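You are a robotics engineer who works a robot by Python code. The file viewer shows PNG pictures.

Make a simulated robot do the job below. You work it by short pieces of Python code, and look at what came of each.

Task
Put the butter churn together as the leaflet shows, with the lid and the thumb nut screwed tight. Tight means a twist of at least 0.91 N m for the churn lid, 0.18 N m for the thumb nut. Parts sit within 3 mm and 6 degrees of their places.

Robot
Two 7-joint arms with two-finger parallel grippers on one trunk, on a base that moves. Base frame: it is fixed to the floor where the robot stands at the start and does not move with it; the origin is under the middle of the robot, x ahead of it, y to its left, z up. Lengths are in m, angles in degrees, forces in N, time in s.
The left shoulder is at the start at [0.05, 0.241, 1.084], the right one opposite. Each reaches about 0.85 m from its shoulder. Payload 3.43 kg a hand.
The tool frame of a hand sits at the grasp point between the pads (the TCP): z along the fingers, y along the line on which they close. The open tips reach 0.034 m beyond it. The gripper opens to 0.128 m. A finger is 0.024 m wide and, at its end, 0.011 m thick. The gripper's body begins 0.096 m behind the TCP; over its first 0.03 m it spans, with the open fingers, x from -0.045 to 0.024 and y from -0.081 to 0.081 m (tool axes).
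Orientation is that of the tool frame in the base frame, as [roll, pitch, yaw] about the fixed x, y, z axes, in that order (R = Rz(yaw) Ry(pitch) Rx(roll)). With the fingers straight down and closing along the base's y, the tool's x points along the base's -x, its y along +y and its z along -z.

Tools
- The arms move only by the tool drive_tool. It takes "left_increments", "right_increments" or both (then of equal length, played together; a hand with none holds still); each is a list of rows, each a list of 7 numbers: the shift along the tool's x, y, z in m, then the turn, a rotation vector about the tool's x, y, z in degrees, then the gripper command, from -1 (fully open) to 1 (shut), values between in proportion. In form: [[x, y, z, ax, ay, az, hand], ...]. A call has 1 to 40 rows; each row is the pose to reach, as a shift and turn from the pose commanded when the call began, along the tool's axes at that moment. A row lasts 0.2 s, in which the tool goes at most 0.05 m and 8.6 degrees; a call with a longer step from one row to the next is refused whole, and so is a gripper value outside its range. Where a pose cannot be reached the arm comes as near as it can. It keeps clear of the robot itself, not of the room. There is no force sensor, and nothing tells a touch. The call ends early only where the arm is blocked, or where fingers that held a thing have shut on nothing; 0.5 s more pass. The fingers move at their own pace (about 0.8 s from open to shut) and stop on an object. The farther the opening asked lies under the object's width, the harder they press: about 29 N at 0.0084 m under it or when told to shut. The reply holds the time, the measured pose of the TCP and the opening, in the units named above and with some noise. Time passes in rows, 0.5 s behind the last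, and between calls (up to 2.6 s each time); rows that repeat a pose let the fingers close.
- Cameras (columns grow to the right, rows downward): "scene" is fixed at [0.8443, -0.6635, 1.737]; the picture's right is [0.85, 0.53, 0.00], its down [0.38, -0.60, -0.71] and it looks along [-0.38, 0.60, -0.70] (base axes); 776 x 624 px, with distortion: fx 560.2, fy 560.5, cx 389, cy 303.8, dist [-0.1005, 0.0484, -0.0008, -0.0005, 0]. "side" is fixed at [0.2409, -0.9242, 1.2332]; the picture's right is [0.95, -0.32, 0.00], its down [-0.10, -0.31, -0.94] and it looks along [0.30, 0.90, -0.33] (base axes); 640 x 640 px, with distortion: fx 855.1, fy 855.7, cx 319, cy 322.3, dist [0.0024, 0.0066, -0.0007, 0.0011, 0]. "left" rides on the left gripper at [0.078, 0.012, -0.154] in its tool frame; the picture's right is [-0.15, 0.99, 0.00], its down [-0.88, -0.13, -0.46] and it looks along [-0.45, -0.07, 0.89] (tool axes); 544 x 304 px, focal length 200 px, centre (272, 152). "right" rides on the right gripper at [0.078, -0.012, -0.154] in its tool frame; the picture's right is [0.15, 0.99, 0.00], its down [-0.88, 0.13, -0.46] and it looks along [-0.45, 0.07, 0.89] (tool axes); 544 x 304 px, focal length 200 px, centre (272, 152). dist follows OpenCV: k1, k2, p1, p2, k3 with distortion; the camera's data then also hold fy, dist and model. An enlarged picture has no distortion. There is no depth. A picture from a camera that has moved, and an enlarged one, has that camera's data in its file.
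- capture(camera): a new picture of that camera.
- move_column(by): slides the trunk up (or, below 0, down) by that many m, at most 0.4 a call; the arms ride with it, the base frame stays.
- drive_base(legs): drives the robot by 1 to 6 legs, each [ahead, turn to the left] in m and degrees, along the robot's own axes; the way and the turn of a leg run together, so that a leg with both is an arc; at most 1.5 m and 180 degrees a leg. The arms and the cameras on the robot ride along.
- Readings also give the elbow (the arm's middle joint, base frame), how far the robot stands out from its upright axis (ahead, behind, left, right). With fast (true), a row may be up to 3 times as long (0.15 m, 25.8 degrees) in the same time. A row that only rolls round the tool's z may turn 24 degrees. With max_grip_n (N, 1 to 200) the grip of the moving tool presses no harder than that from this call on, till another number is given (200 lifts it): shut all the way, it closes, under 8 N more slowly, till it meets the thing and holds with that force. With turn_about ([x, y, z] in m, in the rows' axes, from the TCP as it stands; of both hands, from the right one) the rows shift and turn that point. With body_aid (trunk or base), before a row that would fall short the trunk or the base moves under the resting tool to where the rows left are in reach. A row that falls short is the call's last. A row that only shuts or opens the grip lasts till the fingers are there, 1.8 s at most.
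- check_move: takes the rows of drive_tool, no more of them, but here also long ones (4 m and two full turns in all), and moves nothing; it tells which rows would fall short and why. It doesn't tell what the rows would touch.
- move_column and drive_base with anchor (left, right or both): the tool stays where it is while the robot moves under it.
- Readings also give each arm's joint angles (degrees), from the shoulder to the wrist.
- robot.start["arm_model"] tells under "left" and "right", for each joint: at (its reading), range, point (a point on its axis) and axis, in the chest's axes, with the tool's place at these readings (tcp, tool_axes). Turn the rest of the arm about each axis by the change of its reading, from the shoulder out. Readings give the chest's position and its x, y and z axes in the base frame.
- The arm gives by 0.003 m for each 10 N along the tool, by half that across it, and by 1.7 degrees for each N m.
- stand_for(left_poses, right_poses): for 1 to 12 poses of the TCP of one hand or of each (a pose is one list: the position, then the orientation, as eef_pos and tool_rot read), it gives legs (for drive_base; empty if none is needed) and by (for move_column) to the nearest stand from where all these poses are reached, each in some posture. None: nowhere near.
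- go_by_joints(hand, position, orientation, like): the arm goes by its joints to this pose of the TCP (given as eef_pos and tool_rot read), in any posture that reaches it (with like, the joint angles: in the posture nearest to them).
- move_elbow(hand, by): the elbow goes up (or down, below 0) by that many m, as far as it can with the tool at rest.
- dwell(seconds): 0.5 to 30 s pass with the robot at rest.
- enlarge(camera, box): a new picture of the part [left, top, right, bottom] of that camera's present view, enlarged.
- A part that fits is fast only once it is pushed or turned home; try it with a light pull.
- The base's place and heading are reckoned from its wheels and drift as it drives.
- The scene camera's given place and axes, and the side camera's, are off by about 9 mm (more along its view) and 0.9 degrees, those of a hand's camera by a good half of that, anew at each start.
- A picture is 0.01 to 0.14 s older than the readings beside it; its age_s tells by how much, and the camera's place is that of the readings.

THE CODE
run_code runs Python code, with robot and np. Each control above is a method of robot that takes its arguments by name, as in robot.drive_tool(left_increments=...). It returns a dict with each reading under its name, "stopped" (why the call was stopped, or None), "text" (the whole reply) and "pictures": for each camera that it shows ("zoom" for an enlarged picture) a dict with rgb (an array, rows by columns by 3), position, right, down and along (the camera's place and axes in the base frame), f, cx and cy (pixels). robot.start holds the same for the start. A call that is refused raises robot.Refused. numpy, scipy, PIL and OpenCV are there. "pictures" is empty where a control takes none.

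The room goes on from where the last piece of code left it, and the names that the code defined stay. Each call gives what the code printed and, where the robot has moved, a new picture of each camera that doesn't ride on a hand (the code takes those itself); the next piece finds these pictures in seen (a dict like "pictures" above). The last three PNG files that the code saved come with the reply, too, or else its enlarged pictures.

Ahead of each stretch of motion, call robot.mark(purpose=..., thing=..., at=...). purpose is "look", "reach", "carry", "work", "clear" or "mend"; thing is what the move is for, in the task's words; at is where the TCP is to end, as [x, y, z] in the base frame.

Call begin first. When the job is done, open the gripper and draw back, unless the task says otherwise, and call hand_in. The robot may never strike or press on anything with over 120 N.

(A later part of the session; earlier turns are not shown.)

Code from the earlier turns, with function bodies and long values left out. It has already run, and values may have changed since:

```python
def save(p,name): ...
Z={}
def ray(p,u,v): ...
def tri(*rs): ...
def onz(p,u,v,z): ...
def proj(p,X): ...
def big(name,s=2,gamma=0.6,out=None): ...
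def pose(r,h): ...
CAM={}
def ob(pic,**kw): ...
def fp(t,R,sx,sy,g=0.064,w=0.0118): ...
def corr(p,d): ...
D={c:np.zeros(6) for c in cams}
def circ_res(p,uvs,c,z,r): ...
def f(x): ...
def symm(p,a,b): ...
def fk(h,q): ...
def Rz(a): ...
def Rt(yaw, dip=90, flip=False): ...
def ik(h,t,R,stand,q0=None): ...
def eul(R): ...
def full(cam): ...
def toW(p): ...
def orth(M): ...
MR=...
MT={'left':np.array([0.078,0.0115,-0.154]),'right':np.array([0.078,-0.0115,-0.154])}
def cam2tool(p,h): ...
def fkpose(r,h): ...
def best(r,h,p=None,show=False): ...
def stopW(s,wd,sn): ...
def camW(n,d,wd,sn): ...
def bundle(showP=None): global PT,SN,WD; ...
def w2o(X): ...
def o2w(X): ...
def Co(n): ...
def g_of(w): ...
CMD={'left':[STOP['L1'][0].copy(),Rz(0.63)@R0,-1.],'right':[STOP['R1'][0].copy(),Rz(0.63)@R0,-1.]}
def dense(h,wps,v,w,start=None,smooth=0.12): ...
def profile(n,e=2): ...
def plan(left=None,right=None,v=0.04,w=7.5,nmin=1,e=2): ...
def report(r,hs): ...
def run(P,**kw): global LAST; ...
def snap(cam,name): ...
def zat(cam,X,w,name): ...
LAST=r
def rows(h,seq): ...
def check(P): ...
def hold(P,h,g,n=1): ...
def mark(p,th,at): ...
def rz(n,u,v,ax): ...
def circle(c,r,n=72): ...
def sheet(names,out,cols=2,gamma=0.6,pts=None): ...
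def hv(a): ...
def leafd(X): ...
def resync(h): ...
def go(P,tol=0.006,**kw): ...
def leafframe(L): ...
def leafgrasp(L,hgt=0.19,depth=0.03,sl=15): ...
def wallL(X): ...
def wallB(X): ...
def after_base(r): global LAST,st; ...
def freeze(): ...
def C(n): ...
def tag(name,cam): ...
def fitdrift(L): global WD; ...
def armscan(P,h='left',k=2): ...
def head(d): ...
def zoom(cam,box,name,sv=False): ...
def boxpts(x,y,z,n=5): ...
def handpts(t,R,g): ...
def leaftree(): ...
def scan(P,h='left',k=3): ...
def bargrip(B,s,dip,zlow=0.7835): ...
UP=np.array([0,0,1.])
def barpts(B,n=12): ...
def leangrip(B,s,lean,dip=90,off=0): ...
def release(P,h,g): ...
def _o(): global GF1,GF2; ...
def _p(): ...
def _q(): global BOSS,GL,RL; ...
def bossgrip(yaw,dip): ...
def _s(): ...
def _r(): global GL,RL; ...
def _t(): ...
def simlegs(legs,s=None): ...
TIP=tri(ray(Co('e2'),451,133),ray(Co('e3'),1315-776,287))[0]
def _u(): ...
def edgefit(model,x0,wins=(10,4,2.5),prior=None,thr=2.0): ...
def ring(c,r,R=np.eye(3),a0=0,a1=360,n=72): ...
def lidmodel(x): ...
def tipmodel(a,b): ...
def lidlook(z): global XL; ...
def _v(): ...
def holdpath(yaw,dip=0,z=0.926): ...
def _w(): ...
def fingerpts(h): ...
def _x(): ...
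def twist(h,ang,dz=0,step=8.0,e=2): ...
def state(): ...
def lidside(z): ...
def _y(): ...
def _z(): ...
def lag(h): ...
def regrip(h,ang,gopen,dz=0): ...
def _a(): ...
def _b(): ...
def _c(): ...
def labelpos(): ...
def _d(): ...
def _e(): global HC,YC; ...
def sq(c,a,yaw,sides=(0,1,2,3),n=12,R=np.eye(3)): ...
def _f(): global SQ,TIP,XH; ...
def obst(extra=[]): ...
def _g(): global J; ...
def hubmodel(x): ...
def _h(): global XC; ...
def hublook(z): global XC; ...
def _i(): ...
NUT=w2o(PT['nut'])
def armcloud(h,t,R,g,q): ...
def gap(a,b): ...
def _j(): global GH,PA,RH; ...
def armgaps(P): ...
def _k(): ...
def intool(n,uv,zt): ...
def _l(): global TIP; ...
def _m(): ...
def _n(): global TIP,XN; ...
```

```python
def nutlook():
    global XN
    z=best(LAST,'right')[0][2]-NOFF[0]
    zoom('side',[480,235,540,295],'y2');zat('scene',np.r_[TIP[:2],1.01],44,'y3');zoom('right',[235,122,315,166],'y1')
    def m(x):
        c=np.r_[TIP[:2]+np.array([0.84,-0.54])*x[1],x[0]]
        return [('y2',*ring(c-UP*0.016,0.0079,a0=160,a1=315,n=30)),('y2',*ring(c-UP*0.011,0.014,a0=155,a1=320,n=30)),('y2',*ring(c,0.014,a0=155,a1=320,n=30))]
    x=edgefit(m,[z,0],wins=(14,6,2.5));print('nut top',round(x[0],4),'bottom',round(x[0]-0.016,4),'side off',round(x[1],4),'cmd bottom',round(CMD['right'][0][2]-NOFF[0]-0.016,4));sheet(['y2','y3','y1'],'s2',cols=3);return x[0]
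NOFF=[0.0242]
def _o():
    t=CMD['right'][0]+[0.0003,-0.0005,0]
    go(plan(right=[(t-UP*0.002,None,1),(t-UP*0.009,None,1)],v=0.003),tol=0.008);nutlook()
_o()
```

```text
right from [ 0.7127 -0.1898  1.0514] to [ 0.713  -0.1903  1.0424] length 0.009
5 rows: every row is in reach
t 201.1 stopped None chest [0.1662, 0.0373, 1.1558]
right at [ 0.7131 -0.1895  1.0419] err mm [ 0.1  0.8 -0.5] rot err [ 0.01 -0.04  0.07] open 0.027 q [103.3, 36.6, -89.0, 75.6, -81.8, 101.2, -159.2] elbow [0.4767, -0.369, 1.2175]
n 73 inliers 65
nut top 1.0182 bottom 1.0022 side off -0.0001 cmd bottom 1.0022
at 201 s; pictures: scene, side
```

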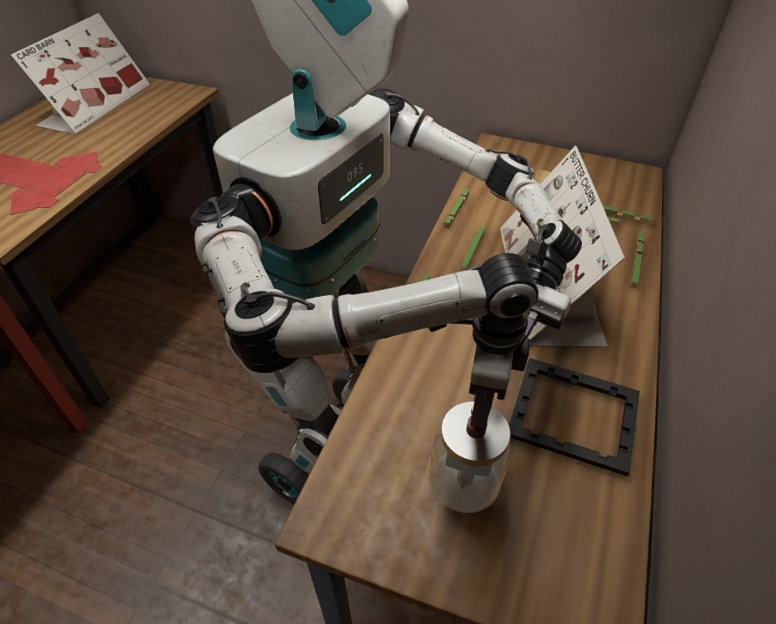

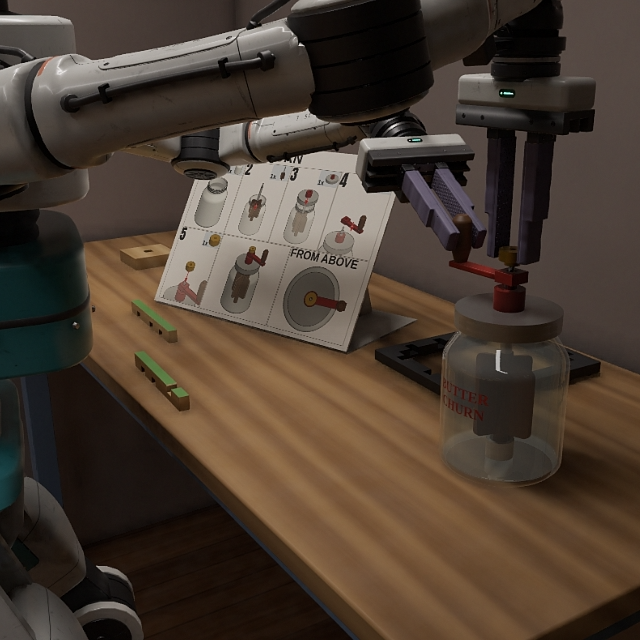

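```python
go(plan(right=[(CMD['right'][0]-UP*0.006,None,1)],v=0.003),tol=0.008);nutlook()
sheet(['y2','y3','y1'],'nutv',cols=2)
```

```text
right from [ 0.713  -0.1903  1.0424] to [ 0.713  -0.1903  1.0364] length 0.006
3 rows: every row is in reach
t 201.8 stopped None chest [0.1658, 0.0374, 1.1559]
right at [ 0.7129 -0.1898  1.0391] err mm [-0.1  0.5  2.7] rot err [ 0.26 -0.09  0.1 ] open 0.027 q [102.9, 36.7, -89.0, 75.7, -81.9, 100.8, -159.3] elbow [0.4774, -0.366, 1.2131]
n 79 inliers 70
nut top 1.0154 bottom 0.9994 side off -0.0001 cmd bottom 0.9962
at 202 s; pictures: scene, side, nutv.png
```

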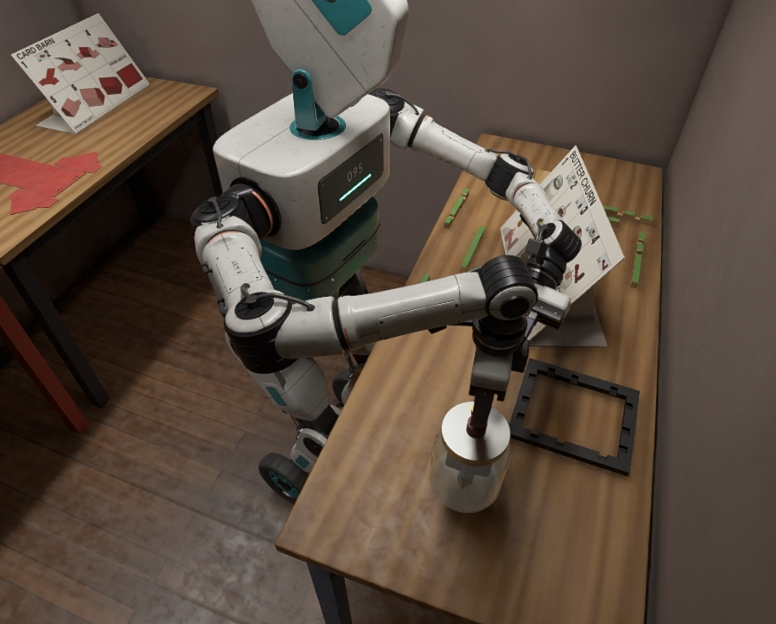

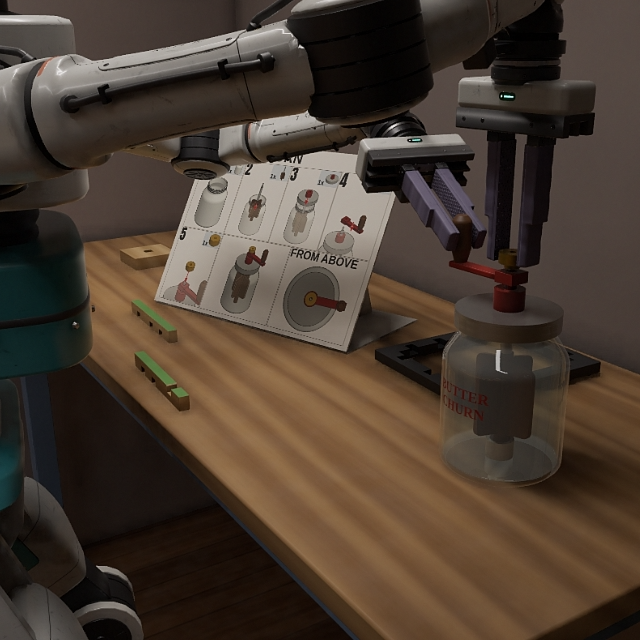

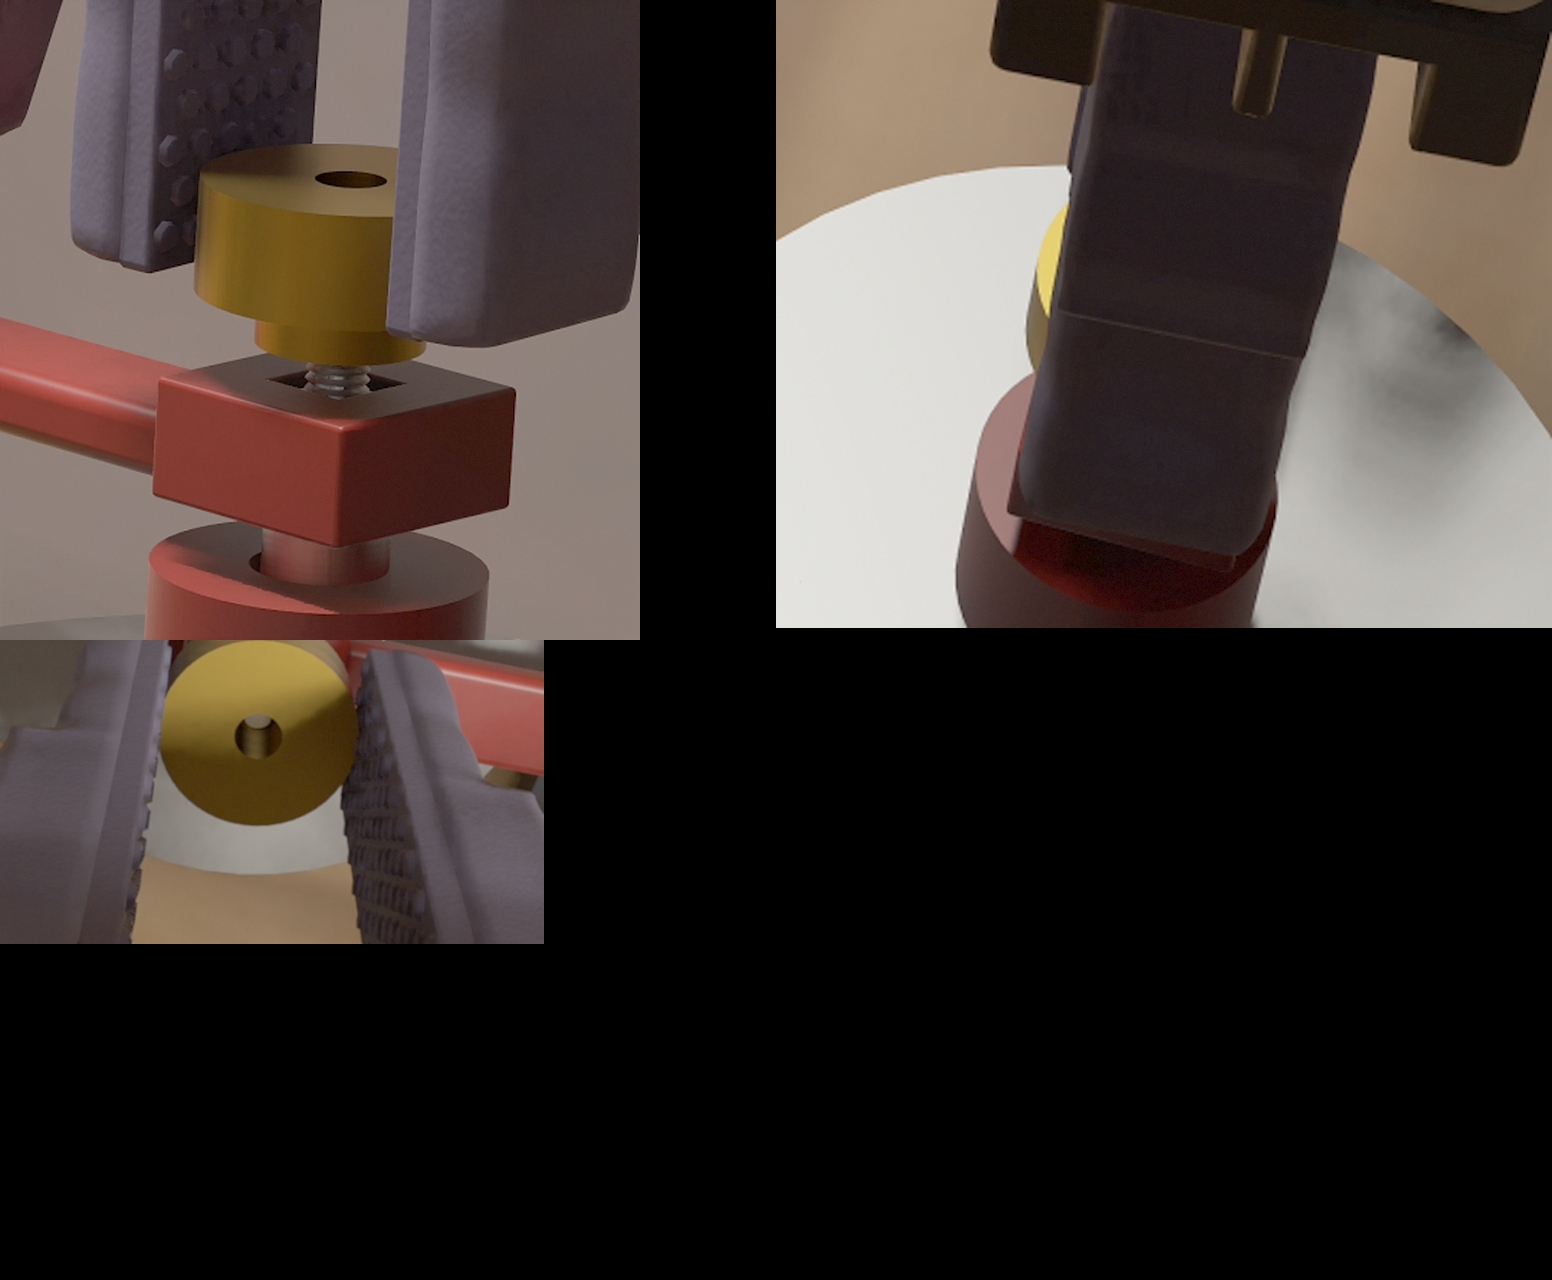

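```python
def twistc(ang,dz,off,step=8.3,e=2):
    P=twist('right',ang,dz,step,e);R=CMD['right'][1]
    for s in P['right']: s[0]=s[0]+(R-s[1])@np.array([off,0,0])
    return P
mark('work','thumb nut',np.r_[TIP[:2],1.0355])
go(twistc(230,-0.0002,0.0004),tol=0.008);state();nutlook();sheet(['y2','y3','y1'],'nutv',cols=2)
```

```text
right from [ 0.713  -0.1903  1.0364] to [ 0.7123 -0.1902  1.0362] length 0.002
30 rows: every row is in reach
t 208.1 stopped None chest [0.1658, 0.0375, 1.1558]
right at [ 0.7113 -0.189   1.0384] err mm [-1.   1.2  2.2] rot err [-0.01 -0.19  0.09] open 0.027 q [110.7, 36.2, -102.0, 76.2, -74.1, 94.4, 69.7] elbow [0.4694, -0.3669, 1.2456]
  left z 1.0287 err mm [-0.4  0.1 -0.7] rot err [-0.31  0.03 -0.15] open 0.0207 q7 -47.5
  right z 1.0384 err mm [-1.   1.2  2.2] rot err [-0.01 -0.19  0.09] open 0.027 q7 69.7
n 28 inliers 16
nut top 1.0144 bottom 0.9984 side off -0.0 cmd bottom 0.996
at 208 s; pictures: scene, side, nutv.png
```

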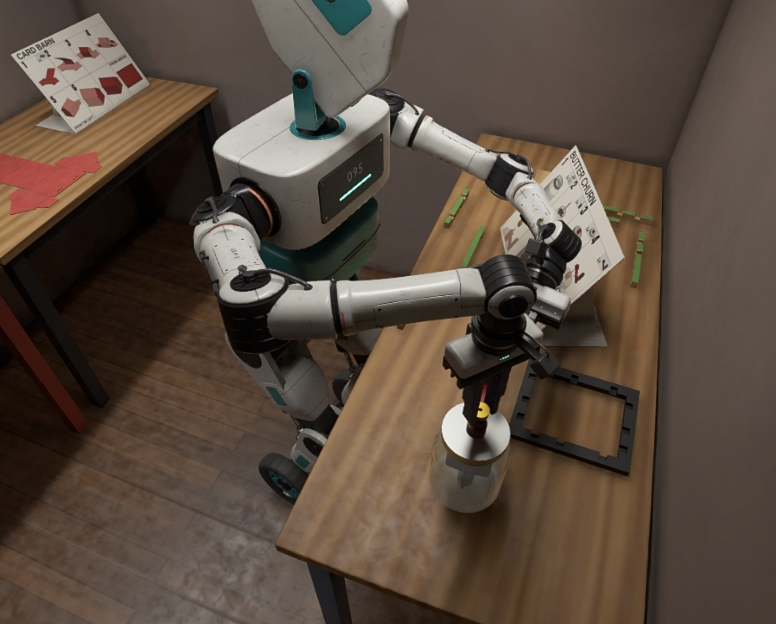

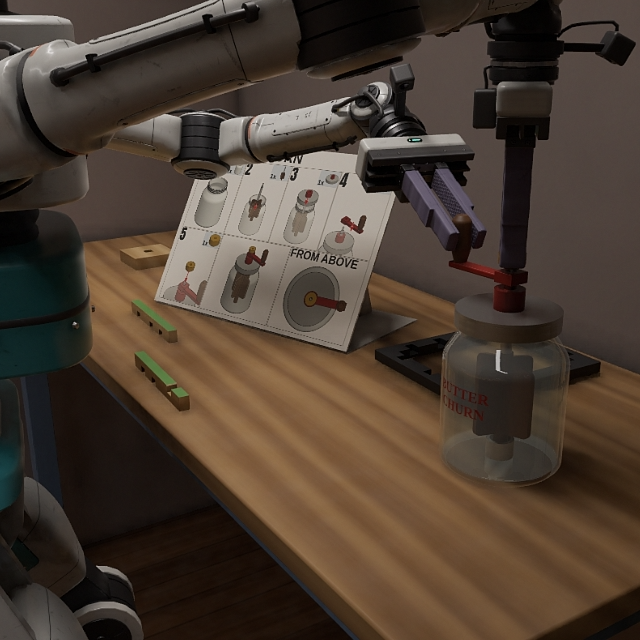

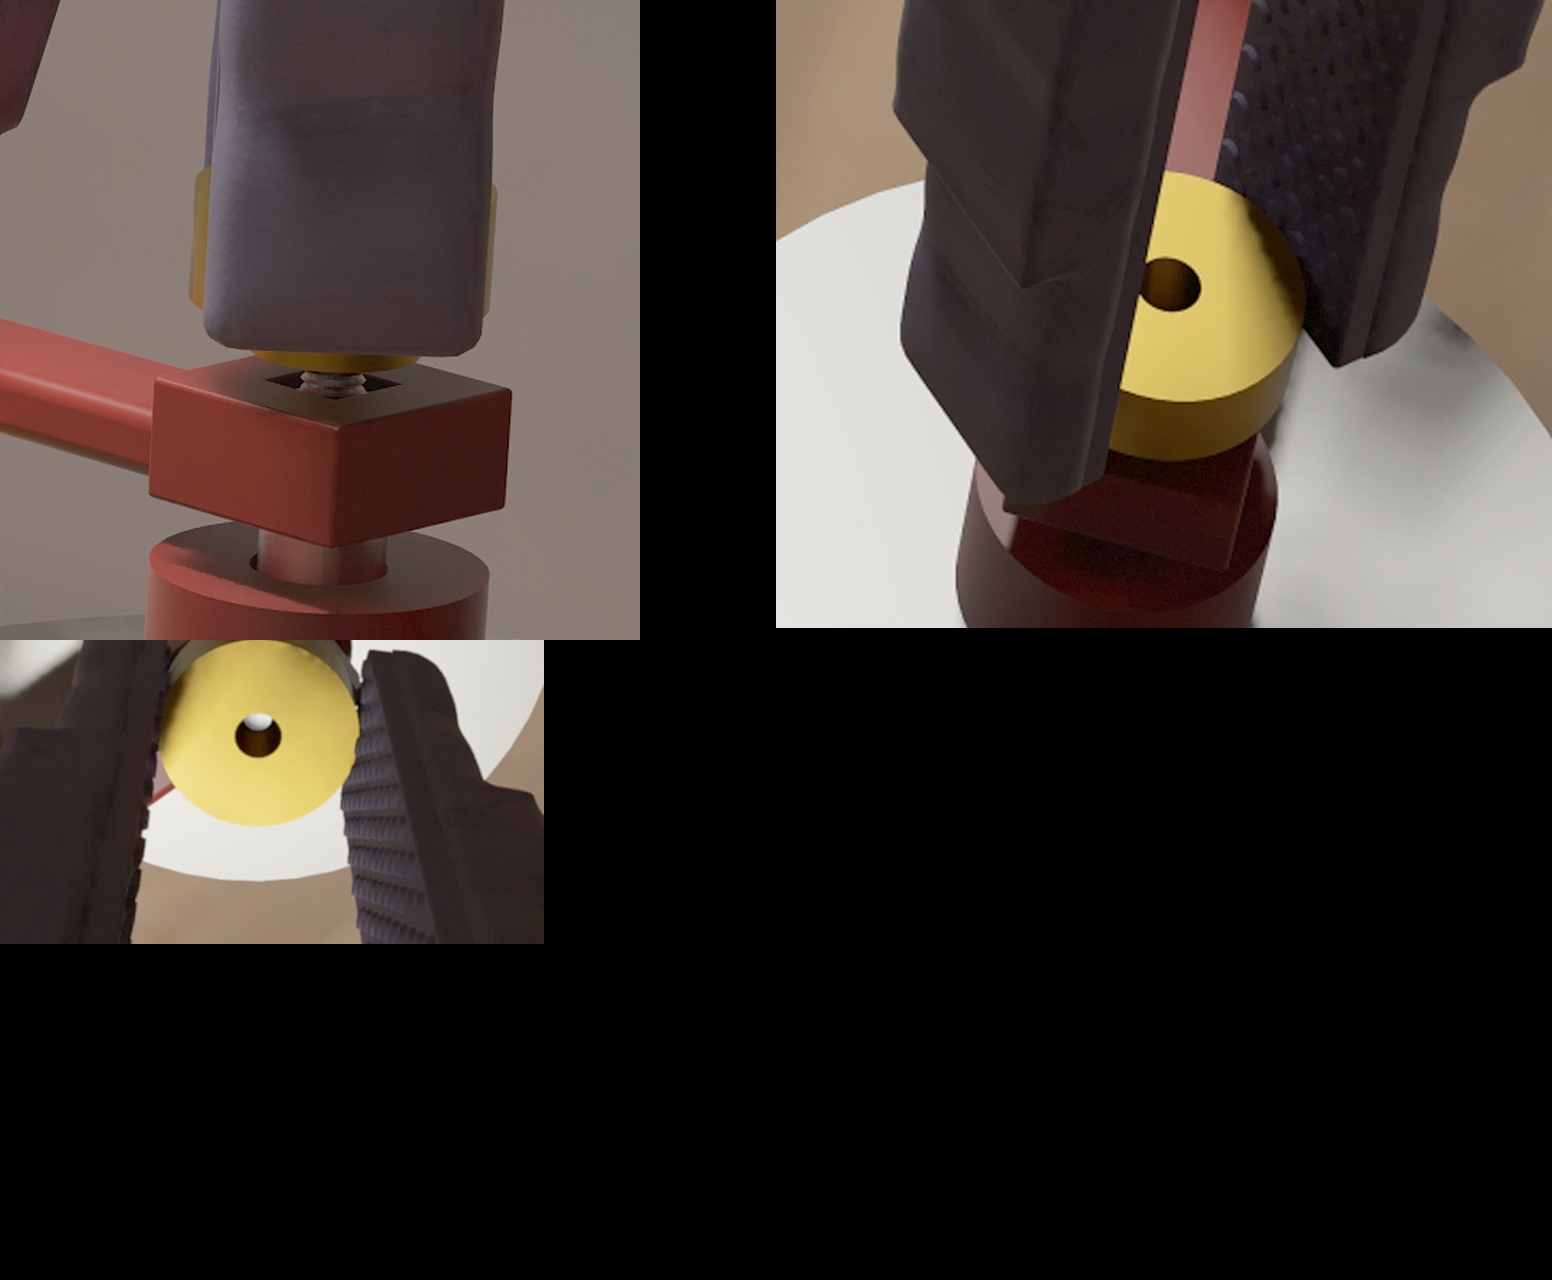

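```python
CEN=np.array([0.7127,-0.1903])
def regripn(ang,ztop):
    t0,R,g=CMD['right'];t1=np.r_[CEN,ztop+0.0242];go_=g_of(0.038)
    seq=[[t0,R,go_],[t1,Rz(6)@R,go_]];n=1
    while profile(n,2)[1]*23<ang-6: n+=1
    seq+=[[t1,Rz(6+(ang-6)*f)@R,go_] for f in profile(n,2)[0]]+[[t1,Rz(ang)@R,1]]
    return {'right':seq}
def spin(ang,dz,step=16):
    t0,R,g=CMD['right'];t1=t0+UP*dz;n=1
    while profile(n,2)[1]*step<ang-4: n+=1
    return {'right':[[t1,Rz(-4)@R,1]]+[[t1,Rz(-4-(ang-4)*f)@R,1] for f in profile(n,2)[0]]}
def _p():
    go(twistc(92,0,0.0004),tol=0.008);state();z=nutlook()
    assert lag('right')<0.6
    go(regripn(322,z));state();z=nutlook()
    assert 0.024<LAST['right_opening']<0.031
    go(spin(322,-0.0025),tol=0.008);state();z=nutlook();sheet(['y2','y3','y1'],'nutv',cols=2)
_p()
```

```text
right from [ 0.7123 -0.1902  1.0362] to [ 0.7129 -0.1901  1.0362] length 0.001
13 rows: every row is in reach
t 211.0 stopped None chest [0.1659, 0.0374, 1.156]
right at [ 0.7129 -0.1892  1.0384] err mm [0.1 0.9 2.2] rot err [0.16 0.04 0.28] open 0.027 q [115.2, 35.0, -109.9, 75.7, -68.9, 90.6, 159.8] elbow [0.4638, -0.3612, 1.2645]
  left z 1.0289 err mm [ 0.  -0.2 -0.4] rot err [-0.35 -0.06 -0.12] open 0.0207 q7 -47.5
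  right z 1.0384 err mm [0.1 0.9 2.2] rot err [0.16 0.04 0.28] open 0.027 q7 159.8
n 85 inliers 80
nut top 1.0145 bottom 0.9985 side off 0.0001 cmd bottom 0.996
right from [ 0.7129 -0.1901  1.0362] to [ 0.7127 -0.1903  1.0387] length 0.002
19 rows: every row is in reach
t 216.2 stopped None chest [0.1675, 0.036, 1.1573]
right at [ 0.7124 -0.1895  1.0383] err mm [-0.3  0.8 -0.4] rot err [ 0.22 -0.08 -0.1 ] open 0.0272 q [103.0, 36.9, -89.4, 76.2, -81.7, 100.4, -158.9] elbow [0.478, -0.367, 1.216]
  left z 1.0292 err mm [ 0.5 -0.1 -0.2] rot err [-0.36 -0.03 -0.17] open 0.0207 q7 -47.6
  right z 1.0383 err mm [-0.3  0.8 -0.4] rot err [ 0.22 -0.08 -0.1 ] open 0.0272 q7 -158.9
n 70 inliers 59
nut top 1.0146 bottom 0.9986 side off 0.0 cmd bottom 0.9985
right from [ 0.7127 -0.1903  1.0387] to [ 0.7127 -0.1903  1.0362] length 0.002
23 rows: every row is in reach
t 221.2 stopped None chest [0.1666, 0.0377, 1.1563]
right at [ 0.7119 -0.1904  1.0377] err mm [-0.8 -0.1  1.6] rot err [-0.06  0.1  -0.32] open 0.0272 q [115.1, 35.1, -109.7, 75.9, -69.2, 90.7, 160.7] elbow [0.4651, -0.3614, 1.2633]
  left z 1.0289 err mm [ 0.2 -0.  -0.5] rot err [-0.34 -0.03 -0.21] open 0.0207 q7 -47.6
  right z 1.0377 err mm [-0.8 -0.1  1.6] rot err [-0.06  0.1  -0.32] open 0.0272 q7 160.7
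n 83 inliers 79
nut top 1.0136 bottom 0.9976 side off 0.0 cmd bottom 0.996
at 221 s; pictures: scene, side, nutv.png
```

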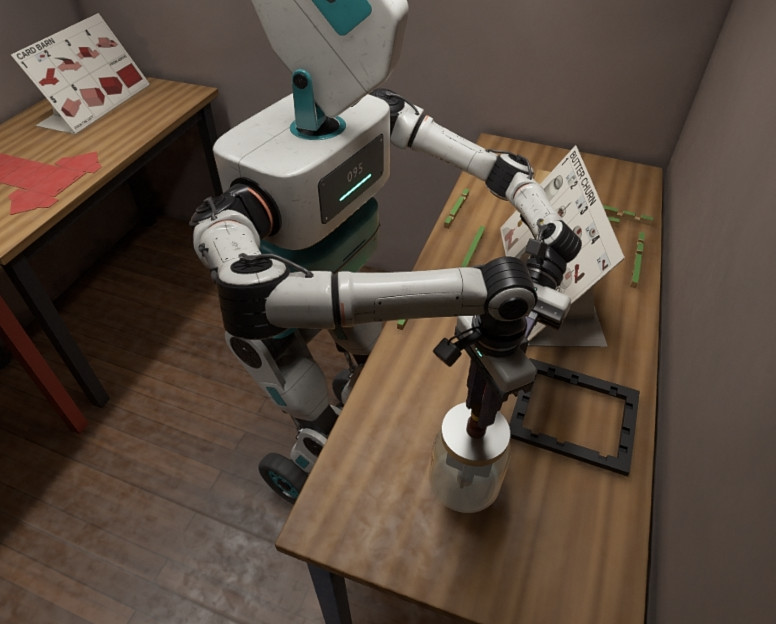

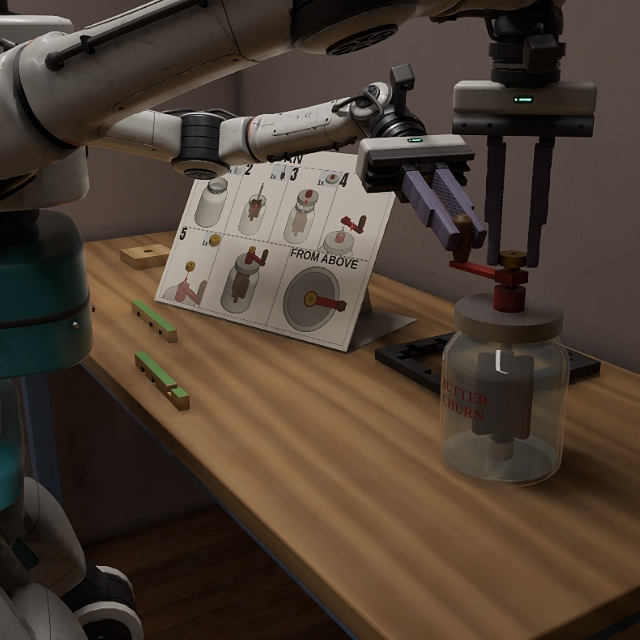

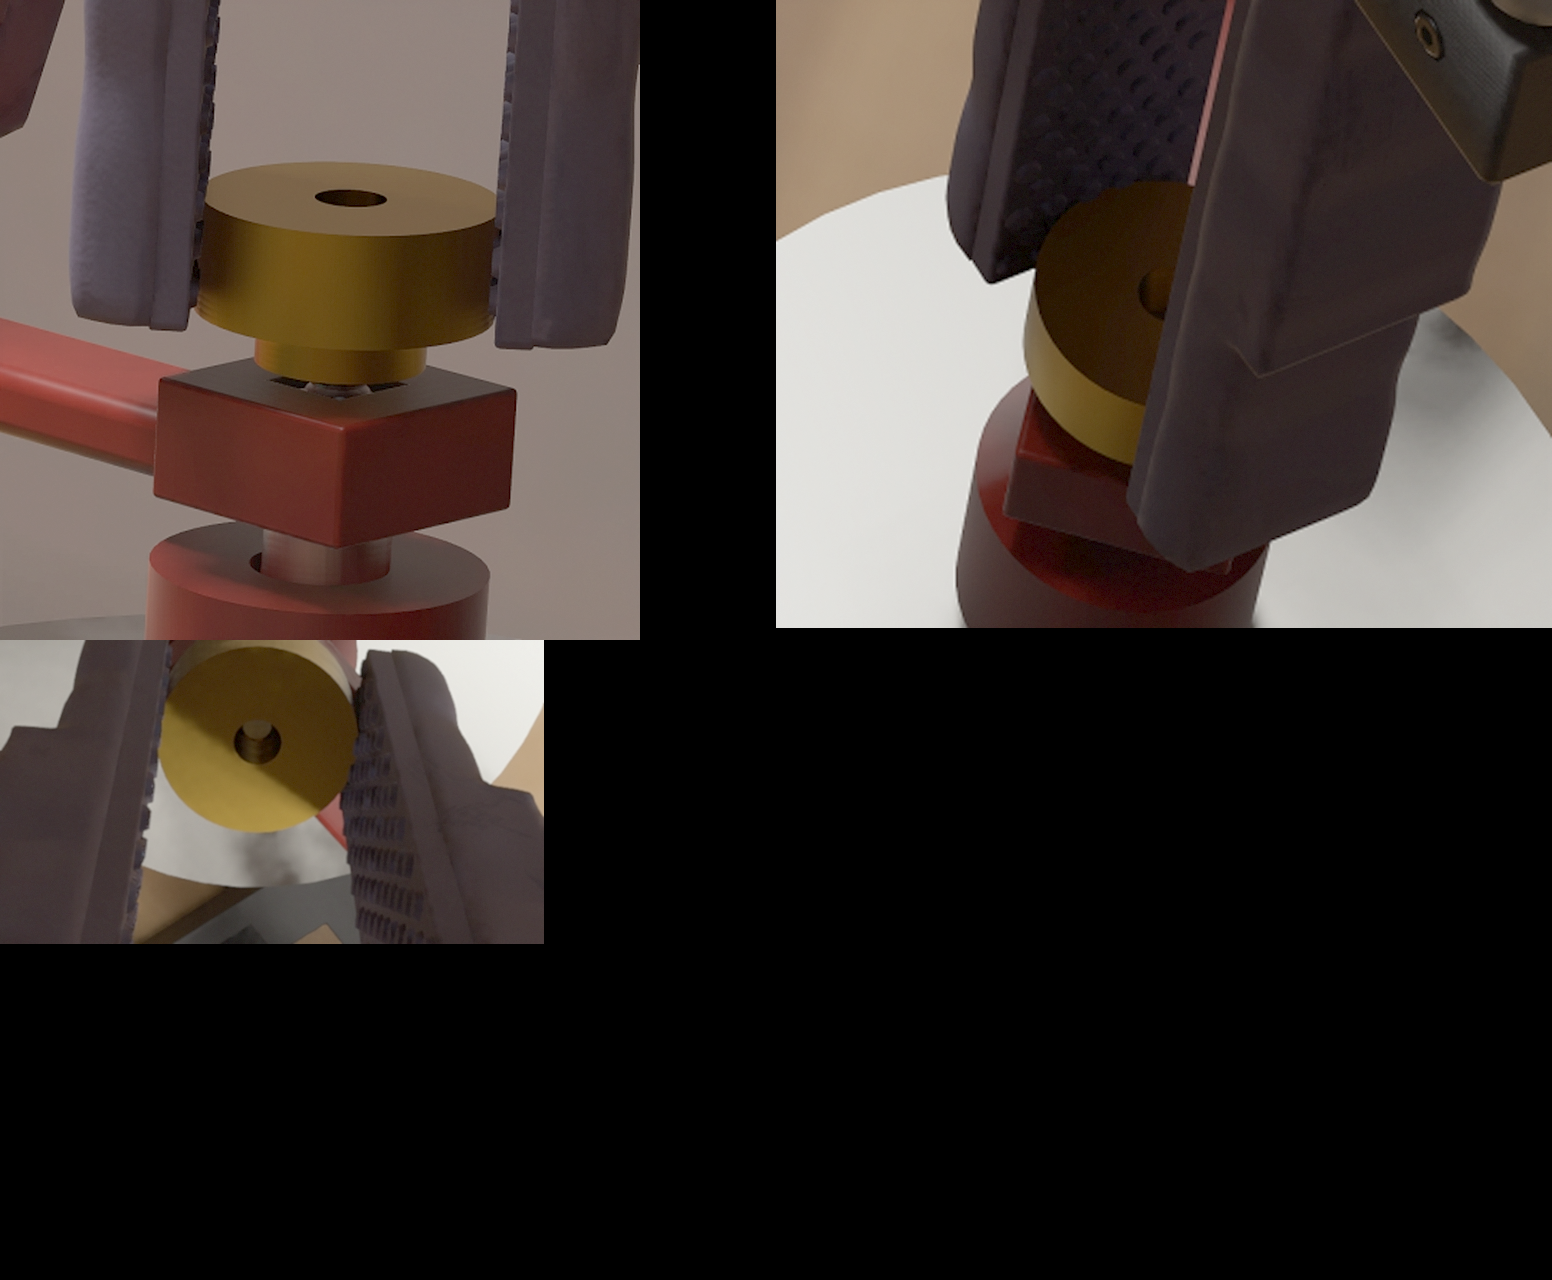

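```python
def _q():
    z=1.0136
    for k in range(2):
        go(regripn(322,z));z=nutlook()
        assert 0.024<LAST['right_opening']<0.031
        go(spin(322,-0.002),tol=0.008);state();z=nutlook()
        if lag('right')>0.6: break
    sheet(['y2','y3','y1'],'nutv',cols=2);return z
ZN=_q()
```

```text
right from [ 0.7127 -0.1903  1.0362] to [ 0.7127 -0.1903  1.0378] length 0.002
19 rows: every row is in reach
t 226.4 stopped None chest [0.1667, 0.0376, 1.1564]
right at [ 0.7121 -0.1898  1.0376] err mm [-0.6  0.5 -0.2] rot err [-0.    0.01 -0.08] open 0.0264 q [103.3, 36.8, -89.8, 76.1, -81.5, 100.4, -158.9] elbow [0.4772, -0.3687, 1.2184]
n 70 inliers 58
nut top 1.0137 bottom 0.9977 side off 0.0 cmd bottom 0.9976
right from [ 0.7127 -0.1903  1.0378] to [ 0.7127 -0.1903  1.0358] length 0.002
23 rows: every row is in reach
t 231.4 stopped None chest [0.1667, 0.0377, 1.1564]
right at [ 0.7123 -0.1894  1.037 ] err mm [-0.4  0.9  1.2] rot err [ 0.15 -0.02 -0.17] open 0.0264 q [115.2, 35.2, -109.9, 76.1, -69.0, 90.4, 160.5] elbow [0.4651, -0.3622, 1.2607]
  left z 1.0291 err mm [ 0.3  0.1 -0.3] rot err [-0.29 -0.05 -0.19] open 0.0207 q7 -47.5
  right z 1.037 err mm [-0.4  0.9  1.2] rot err [ 0.15 -0.02 -0.17] open 0.0264 q7 160.5
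n 88 inliers 84
nut top 1.0128 bottom 0.9968 side off -0.0 cmd bottom 0.9956
right from [ 0.7127 -0.1903  1.0358] to [ 0.7127 -0.1903  1.037 ] length 0.001
19 rows: every row is in reach
t 236.9 stopped None chest [0.1658, 0.0376, 1.1574]
right at [ 0.7124 -0.1891  1.0358] err mm [-0.3  1.2 -1.2] rot err [ 0.28 -0.01 -0.08] open 0.0269 q [102.8, 36.9, -89.4, 76.2, -81.8, 100.3, -159.0] elbow [0.4786, -0.3695, 1.2148]
n 72 inliers 64
nut top 1.0128 bottom 0.9968 side off -0.0 cmd bottom 0.9968
right from [ 0.7127 -0.1903  1.037 ] to [ 0.7127 -0.1903  1.035 ] length 0.002
23 rows: every row is in reach
t 241.9 stopped None chest [0.167, 0.0376, 1.157]
right at [ 0.712  -0.1899  1.0356] err mm [-0.7  0.4  0.6] rot err [ 0.22  0.07 -0.17] open 0.0269 q [114.3, 35.5, -108.7, 76.2, -69.8, 90.8, 160.8] elbow [0.466, -0.3634, 1.2595]
  left z 1.0292 err mm [ 0.2 -0.  -0.2] rot err [-0.28 -0.04 -0.17] open 0.0207 q7 -47.5
  right z 1.0356 err mm [-0.7  0.4  0.6] rot err [ 0.22  0.07 -0.17] open 0.0269 q7 160.8
n 88 inliers 81
nut top 1.0118 bottom 0.9958 side off -0.0002 cmd bottom 0.9948
at 242 s; pictures: scene, side, nutv.png
```

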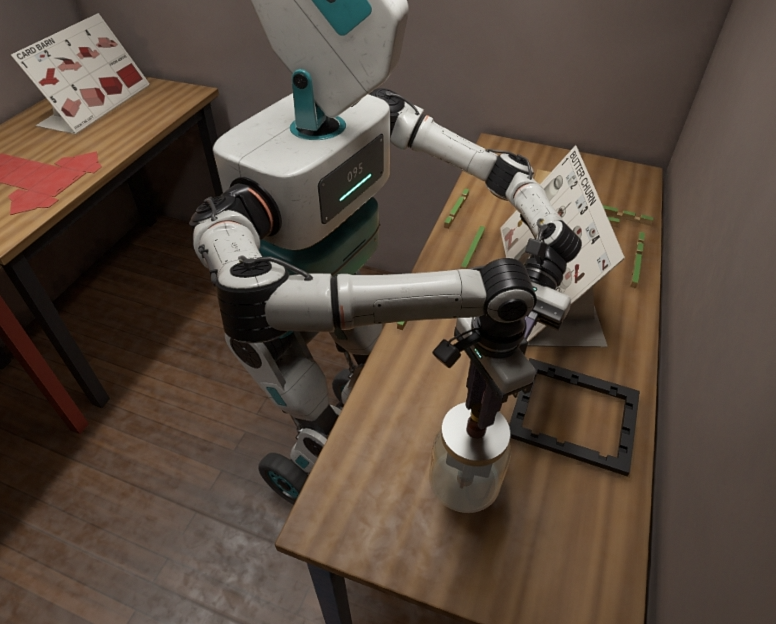

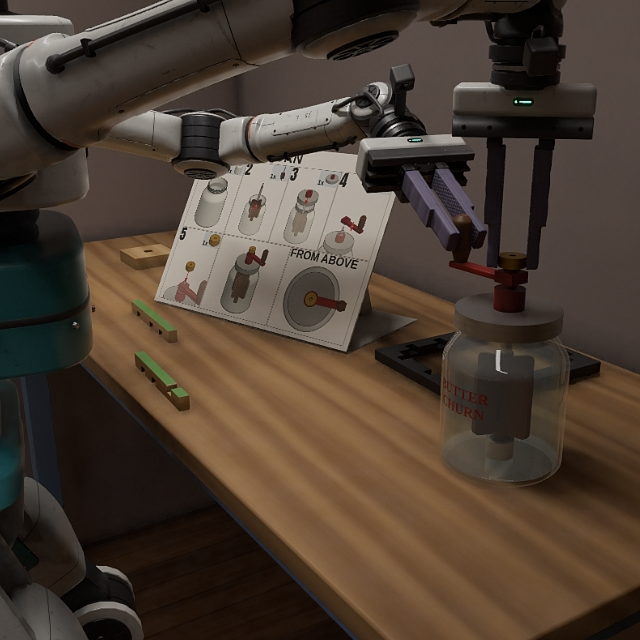

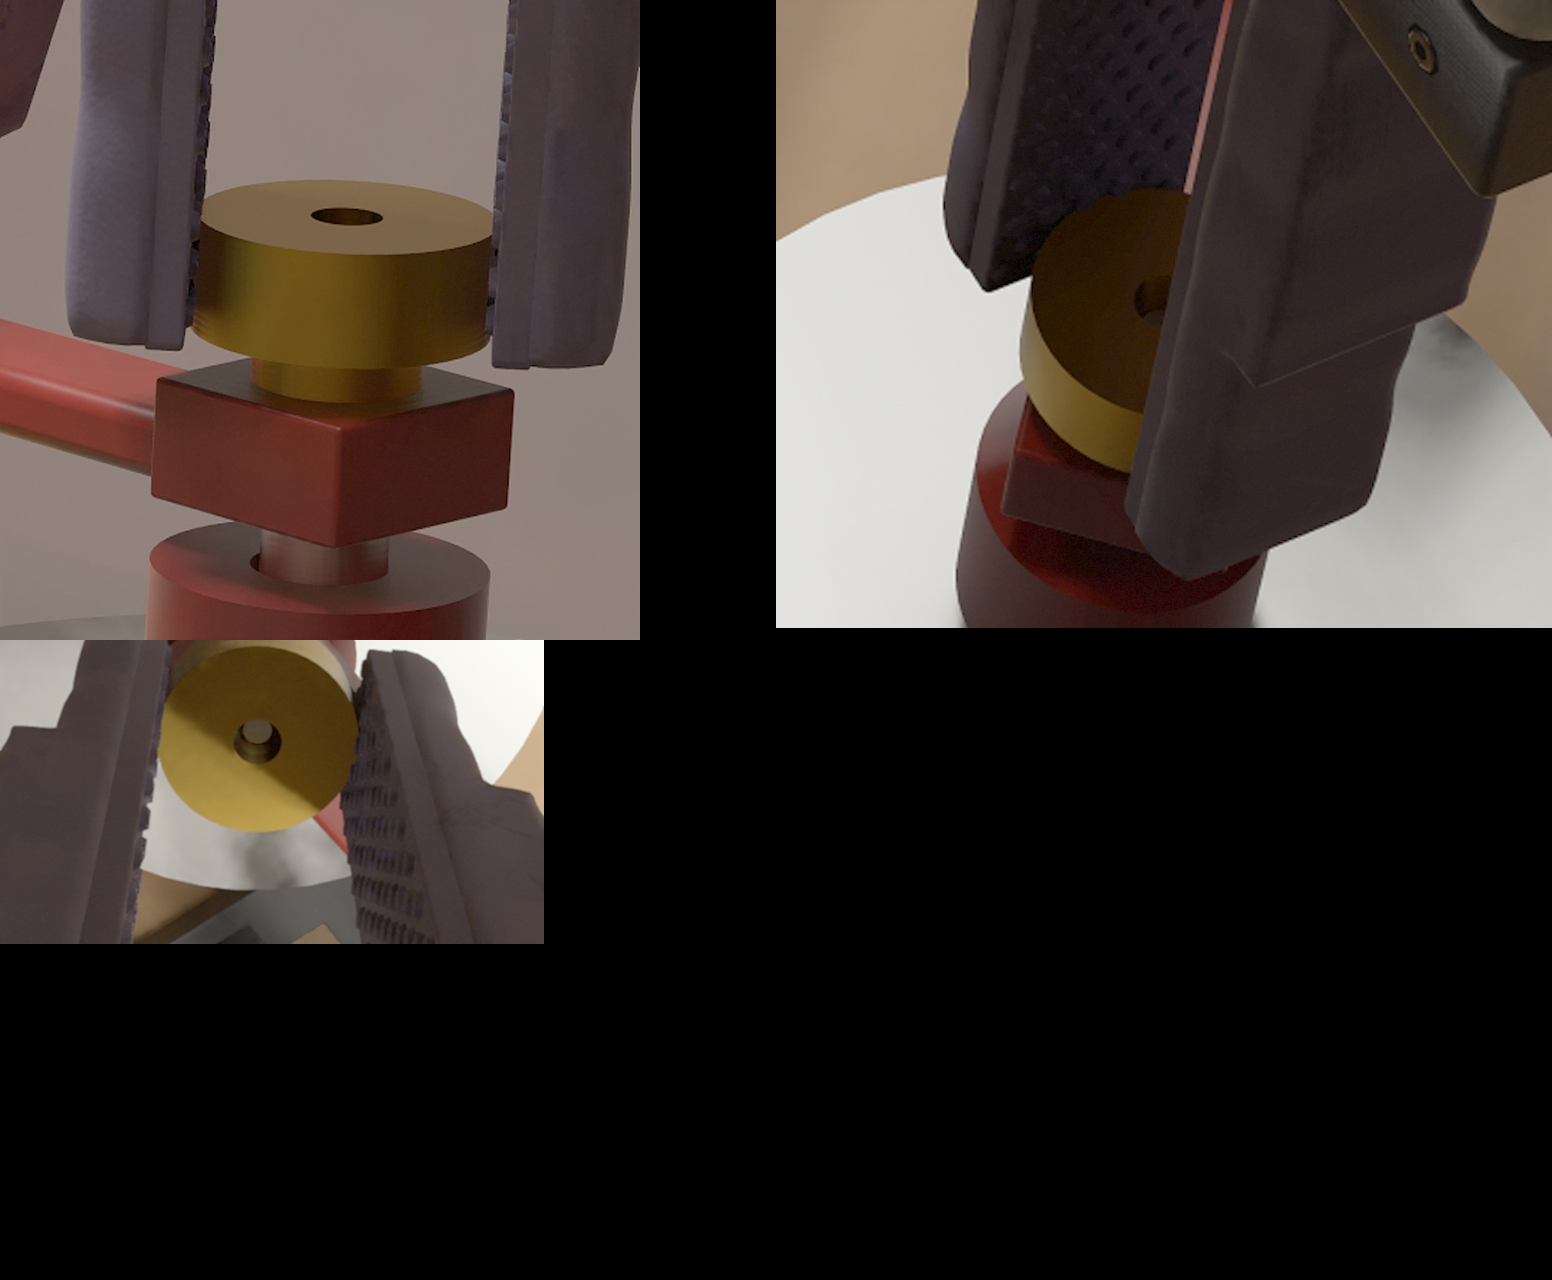

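```python
def _r():
    go(regripn(322,ZN));z=nutlook()
    assert 0.024<LAST['right_opening']<0.031
    go(spin(90,-0.0015),tol=0.008);print('LAG',round(lag('right'),2))
    for k in range(7):
        if lag('right')>0.55: break
        go(twist('right',20,0,step=6,e=1),tol=0.008);print('LAG',round(lag('right'),2))
    state();nutlook();zoom('side',[430,200,590,360],'y5');sheet(['y2','y3','y5','y1'],'nutv',cols=2)
_r()
```

```text
right from [ 0.7127 -0.1903  1.035 ] to [ 0.7127 -0.1903  1.036 ] length 0.001
19 rows: every row is in reach
t 247.0 stopped None chest [0.1672, 0.0375, 1.1565]
right at [ 0.7122 -0.1896  1.0363] err mm [-0.5  0.7  0.3] rot err [ 0.11 -0.13  0.27] open 0.0269 q [102.6, 36.9, -88.9, 76.2, -82.1, 100.7, -159.2] elbow [0.4763, -0.3706, 1.2156]
n 75 inliers 68
nut top 1.0119 bottom 0.9959 side off 0.0 cmd bottom 0.9958
right from [ 0.7127 -0.1903  1.036 ] to [ 0.7127 -0.1903  1.0345] length 0.002
9 rows: every row is in reach
t 249.2 stopped None chest [0.1669, 0.0376, 1.1573]
right at [ 0.7125 -0.1895  1.0351] err mm [-0.2  0.8  0.7] rot err [0.02 0.   0.11] open 0.0269 q [105.3, 36.7, -93.6, 76.1, -79.4, 98.3, -69.4] elbow [0.473, -0.3676, 1.2255]
LAG 0.11
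right from [ 0.7127 -0.1903  1.0345] to [ 0.7127 -0.1903  1.0345] length 0.0
5 rows: every row is in reach
t 250.6 stopped None chest [0.1669, 0.0376, 1.1573]
right at [ 0.7119 -0.1899  1.035 ] err mm [-0.8  0.4  0.5] rot err [ 0.04 -0.04 -0.03] open 0.0269 q [105.5, 36.8, -94.0, 76.3, -79.1, 98.0, -49.3] elbow [0.473, -0.3683, 1.2269]
LAG -0.03
right from [ 0.7127 -0.1903  1.0345] to [ 0.7127 -0.1903  1.0345] length 0.0
5 rows: every row is in reach
t 251.8 stopped None chest [0.167, 0.0376, 1.1573]
right at [ 0.7134 -0.1895  1.0357] err mm [0.7 0.8 1.2] rot err [ 0.27 -0.04  0.17] open 0.0269 q [105.8, 36.7, -94.5, 76.0, -78.7, 97.7, -29.6] elbow [0.4701, -0.3676, 1.2276]
LAG 0.17
right from [ 0.7127 -0.1903  1.0345] to [ 0.7127 -0.1903  1.0345] length 0.0
5 rows: every row is in reach
t 253.4 stopped None chest [0.1668, 0.0376, 1.1573]
right at [ 0.7127 -0.1897  1.0362] err mm [-0.   0.6  1.8] rot err [ 0.24 -0.09 -0.08] open 0.0269 q [106.2, 36.8, -95.1, 76.3, -78.4, 97.3, -9.4] elbow [0.4731, -0.37, 1.2286]
LAG -0.08
right from [ 0.7127 -0.1903  1.0345] to [ 0.7127 -0.1903  1.0345] length 0.0
5 rows: every row is in reach
t 254.8 stopped None chest [0.1669, 0.0376, 1.1574]
right at [ 0.7124 -0.1896  1.0358] err mm [-0.3  0.7  1.3] rot err [ 0.16 -0.03  0.21] open 0.0269 q [107.5, 36.7, -97.3, 76.3, -77.1, 96.3, 10.1] elbow [0.4724, -0.3689, 1.231]
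LAG 0.21
right from [ 0.7127 -0.1903  1.0345] to [ 0.7127 -0.1903  1.0345] length 0.0
5 rows: every row is in reach
t 256.0 stopped None chest [0.1668, 0.0377, 1.1575]
right at [ 0.7122 -0.1896  1.0358] err mm [-0.5  0.7  1.3] rot err [ 0.13 -0.13  0.36] open 0.0269 q [107.9, 36.6, -98.0, 76.2, -76.7, 95.9, 29.9] elbow [0.4742, -0.3698, 1.2343]
LAG 0.36
right from [ 0.7127 -0.1903  1.0345] to [ 0.7127 -0.1903  1.0345] length 0.0
5 rows: every row is in reach
t 257.3 stopped None chest [0.167, 0.0377, 1.1574]
right at [ 0.7124 -0.1898  1.0357] err mm [-0.3  0.5  1.2] rot err [0.31 0.11 0.17] open 0.027 q [108.3, 36.6, -98.7, 76.1, -76.0, 95.7, 49.9] elbow [0.4732, -0.3708, 1.2365]
LAG 0.17
right from [ 0.7127 -0.1903  1.0345] to [ 0.7127 -0.1903  1.0345] length 0.0
5 rows: every row is in reach
t 258.6 stopped None chest [0.1671, 0.0376, 1.1573]
right at [ 0.7131 -0.1896  1.0352] err mm [0.4 0.7 0.8] rot err [ 0.09 -0.05  0.  ] open 0.0265 q [109.9, 36.4, -101.3, 76.3, -74.7, 94.4, 69.8] elbow [0.4701, -0.3669, 1.2405]
LAG 0.0
  left z 1.03 err mm [1.2 0.6 0.6] rot err [-0.29 -0.1  -0.15] open 0.0207 q7 -47.5
  right z 1.0352 err mm [0.4 0.7 0.8] rot err [ 0.09 -0.05  0.  ] open 0.0265 q7 69.8
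n 39 inliers 31
nut top 1.0112 bottom 0.9952 side off -0.0014 cmd bottom 0.9943
at 259 s; pictures: scene, side, nutv.png
```

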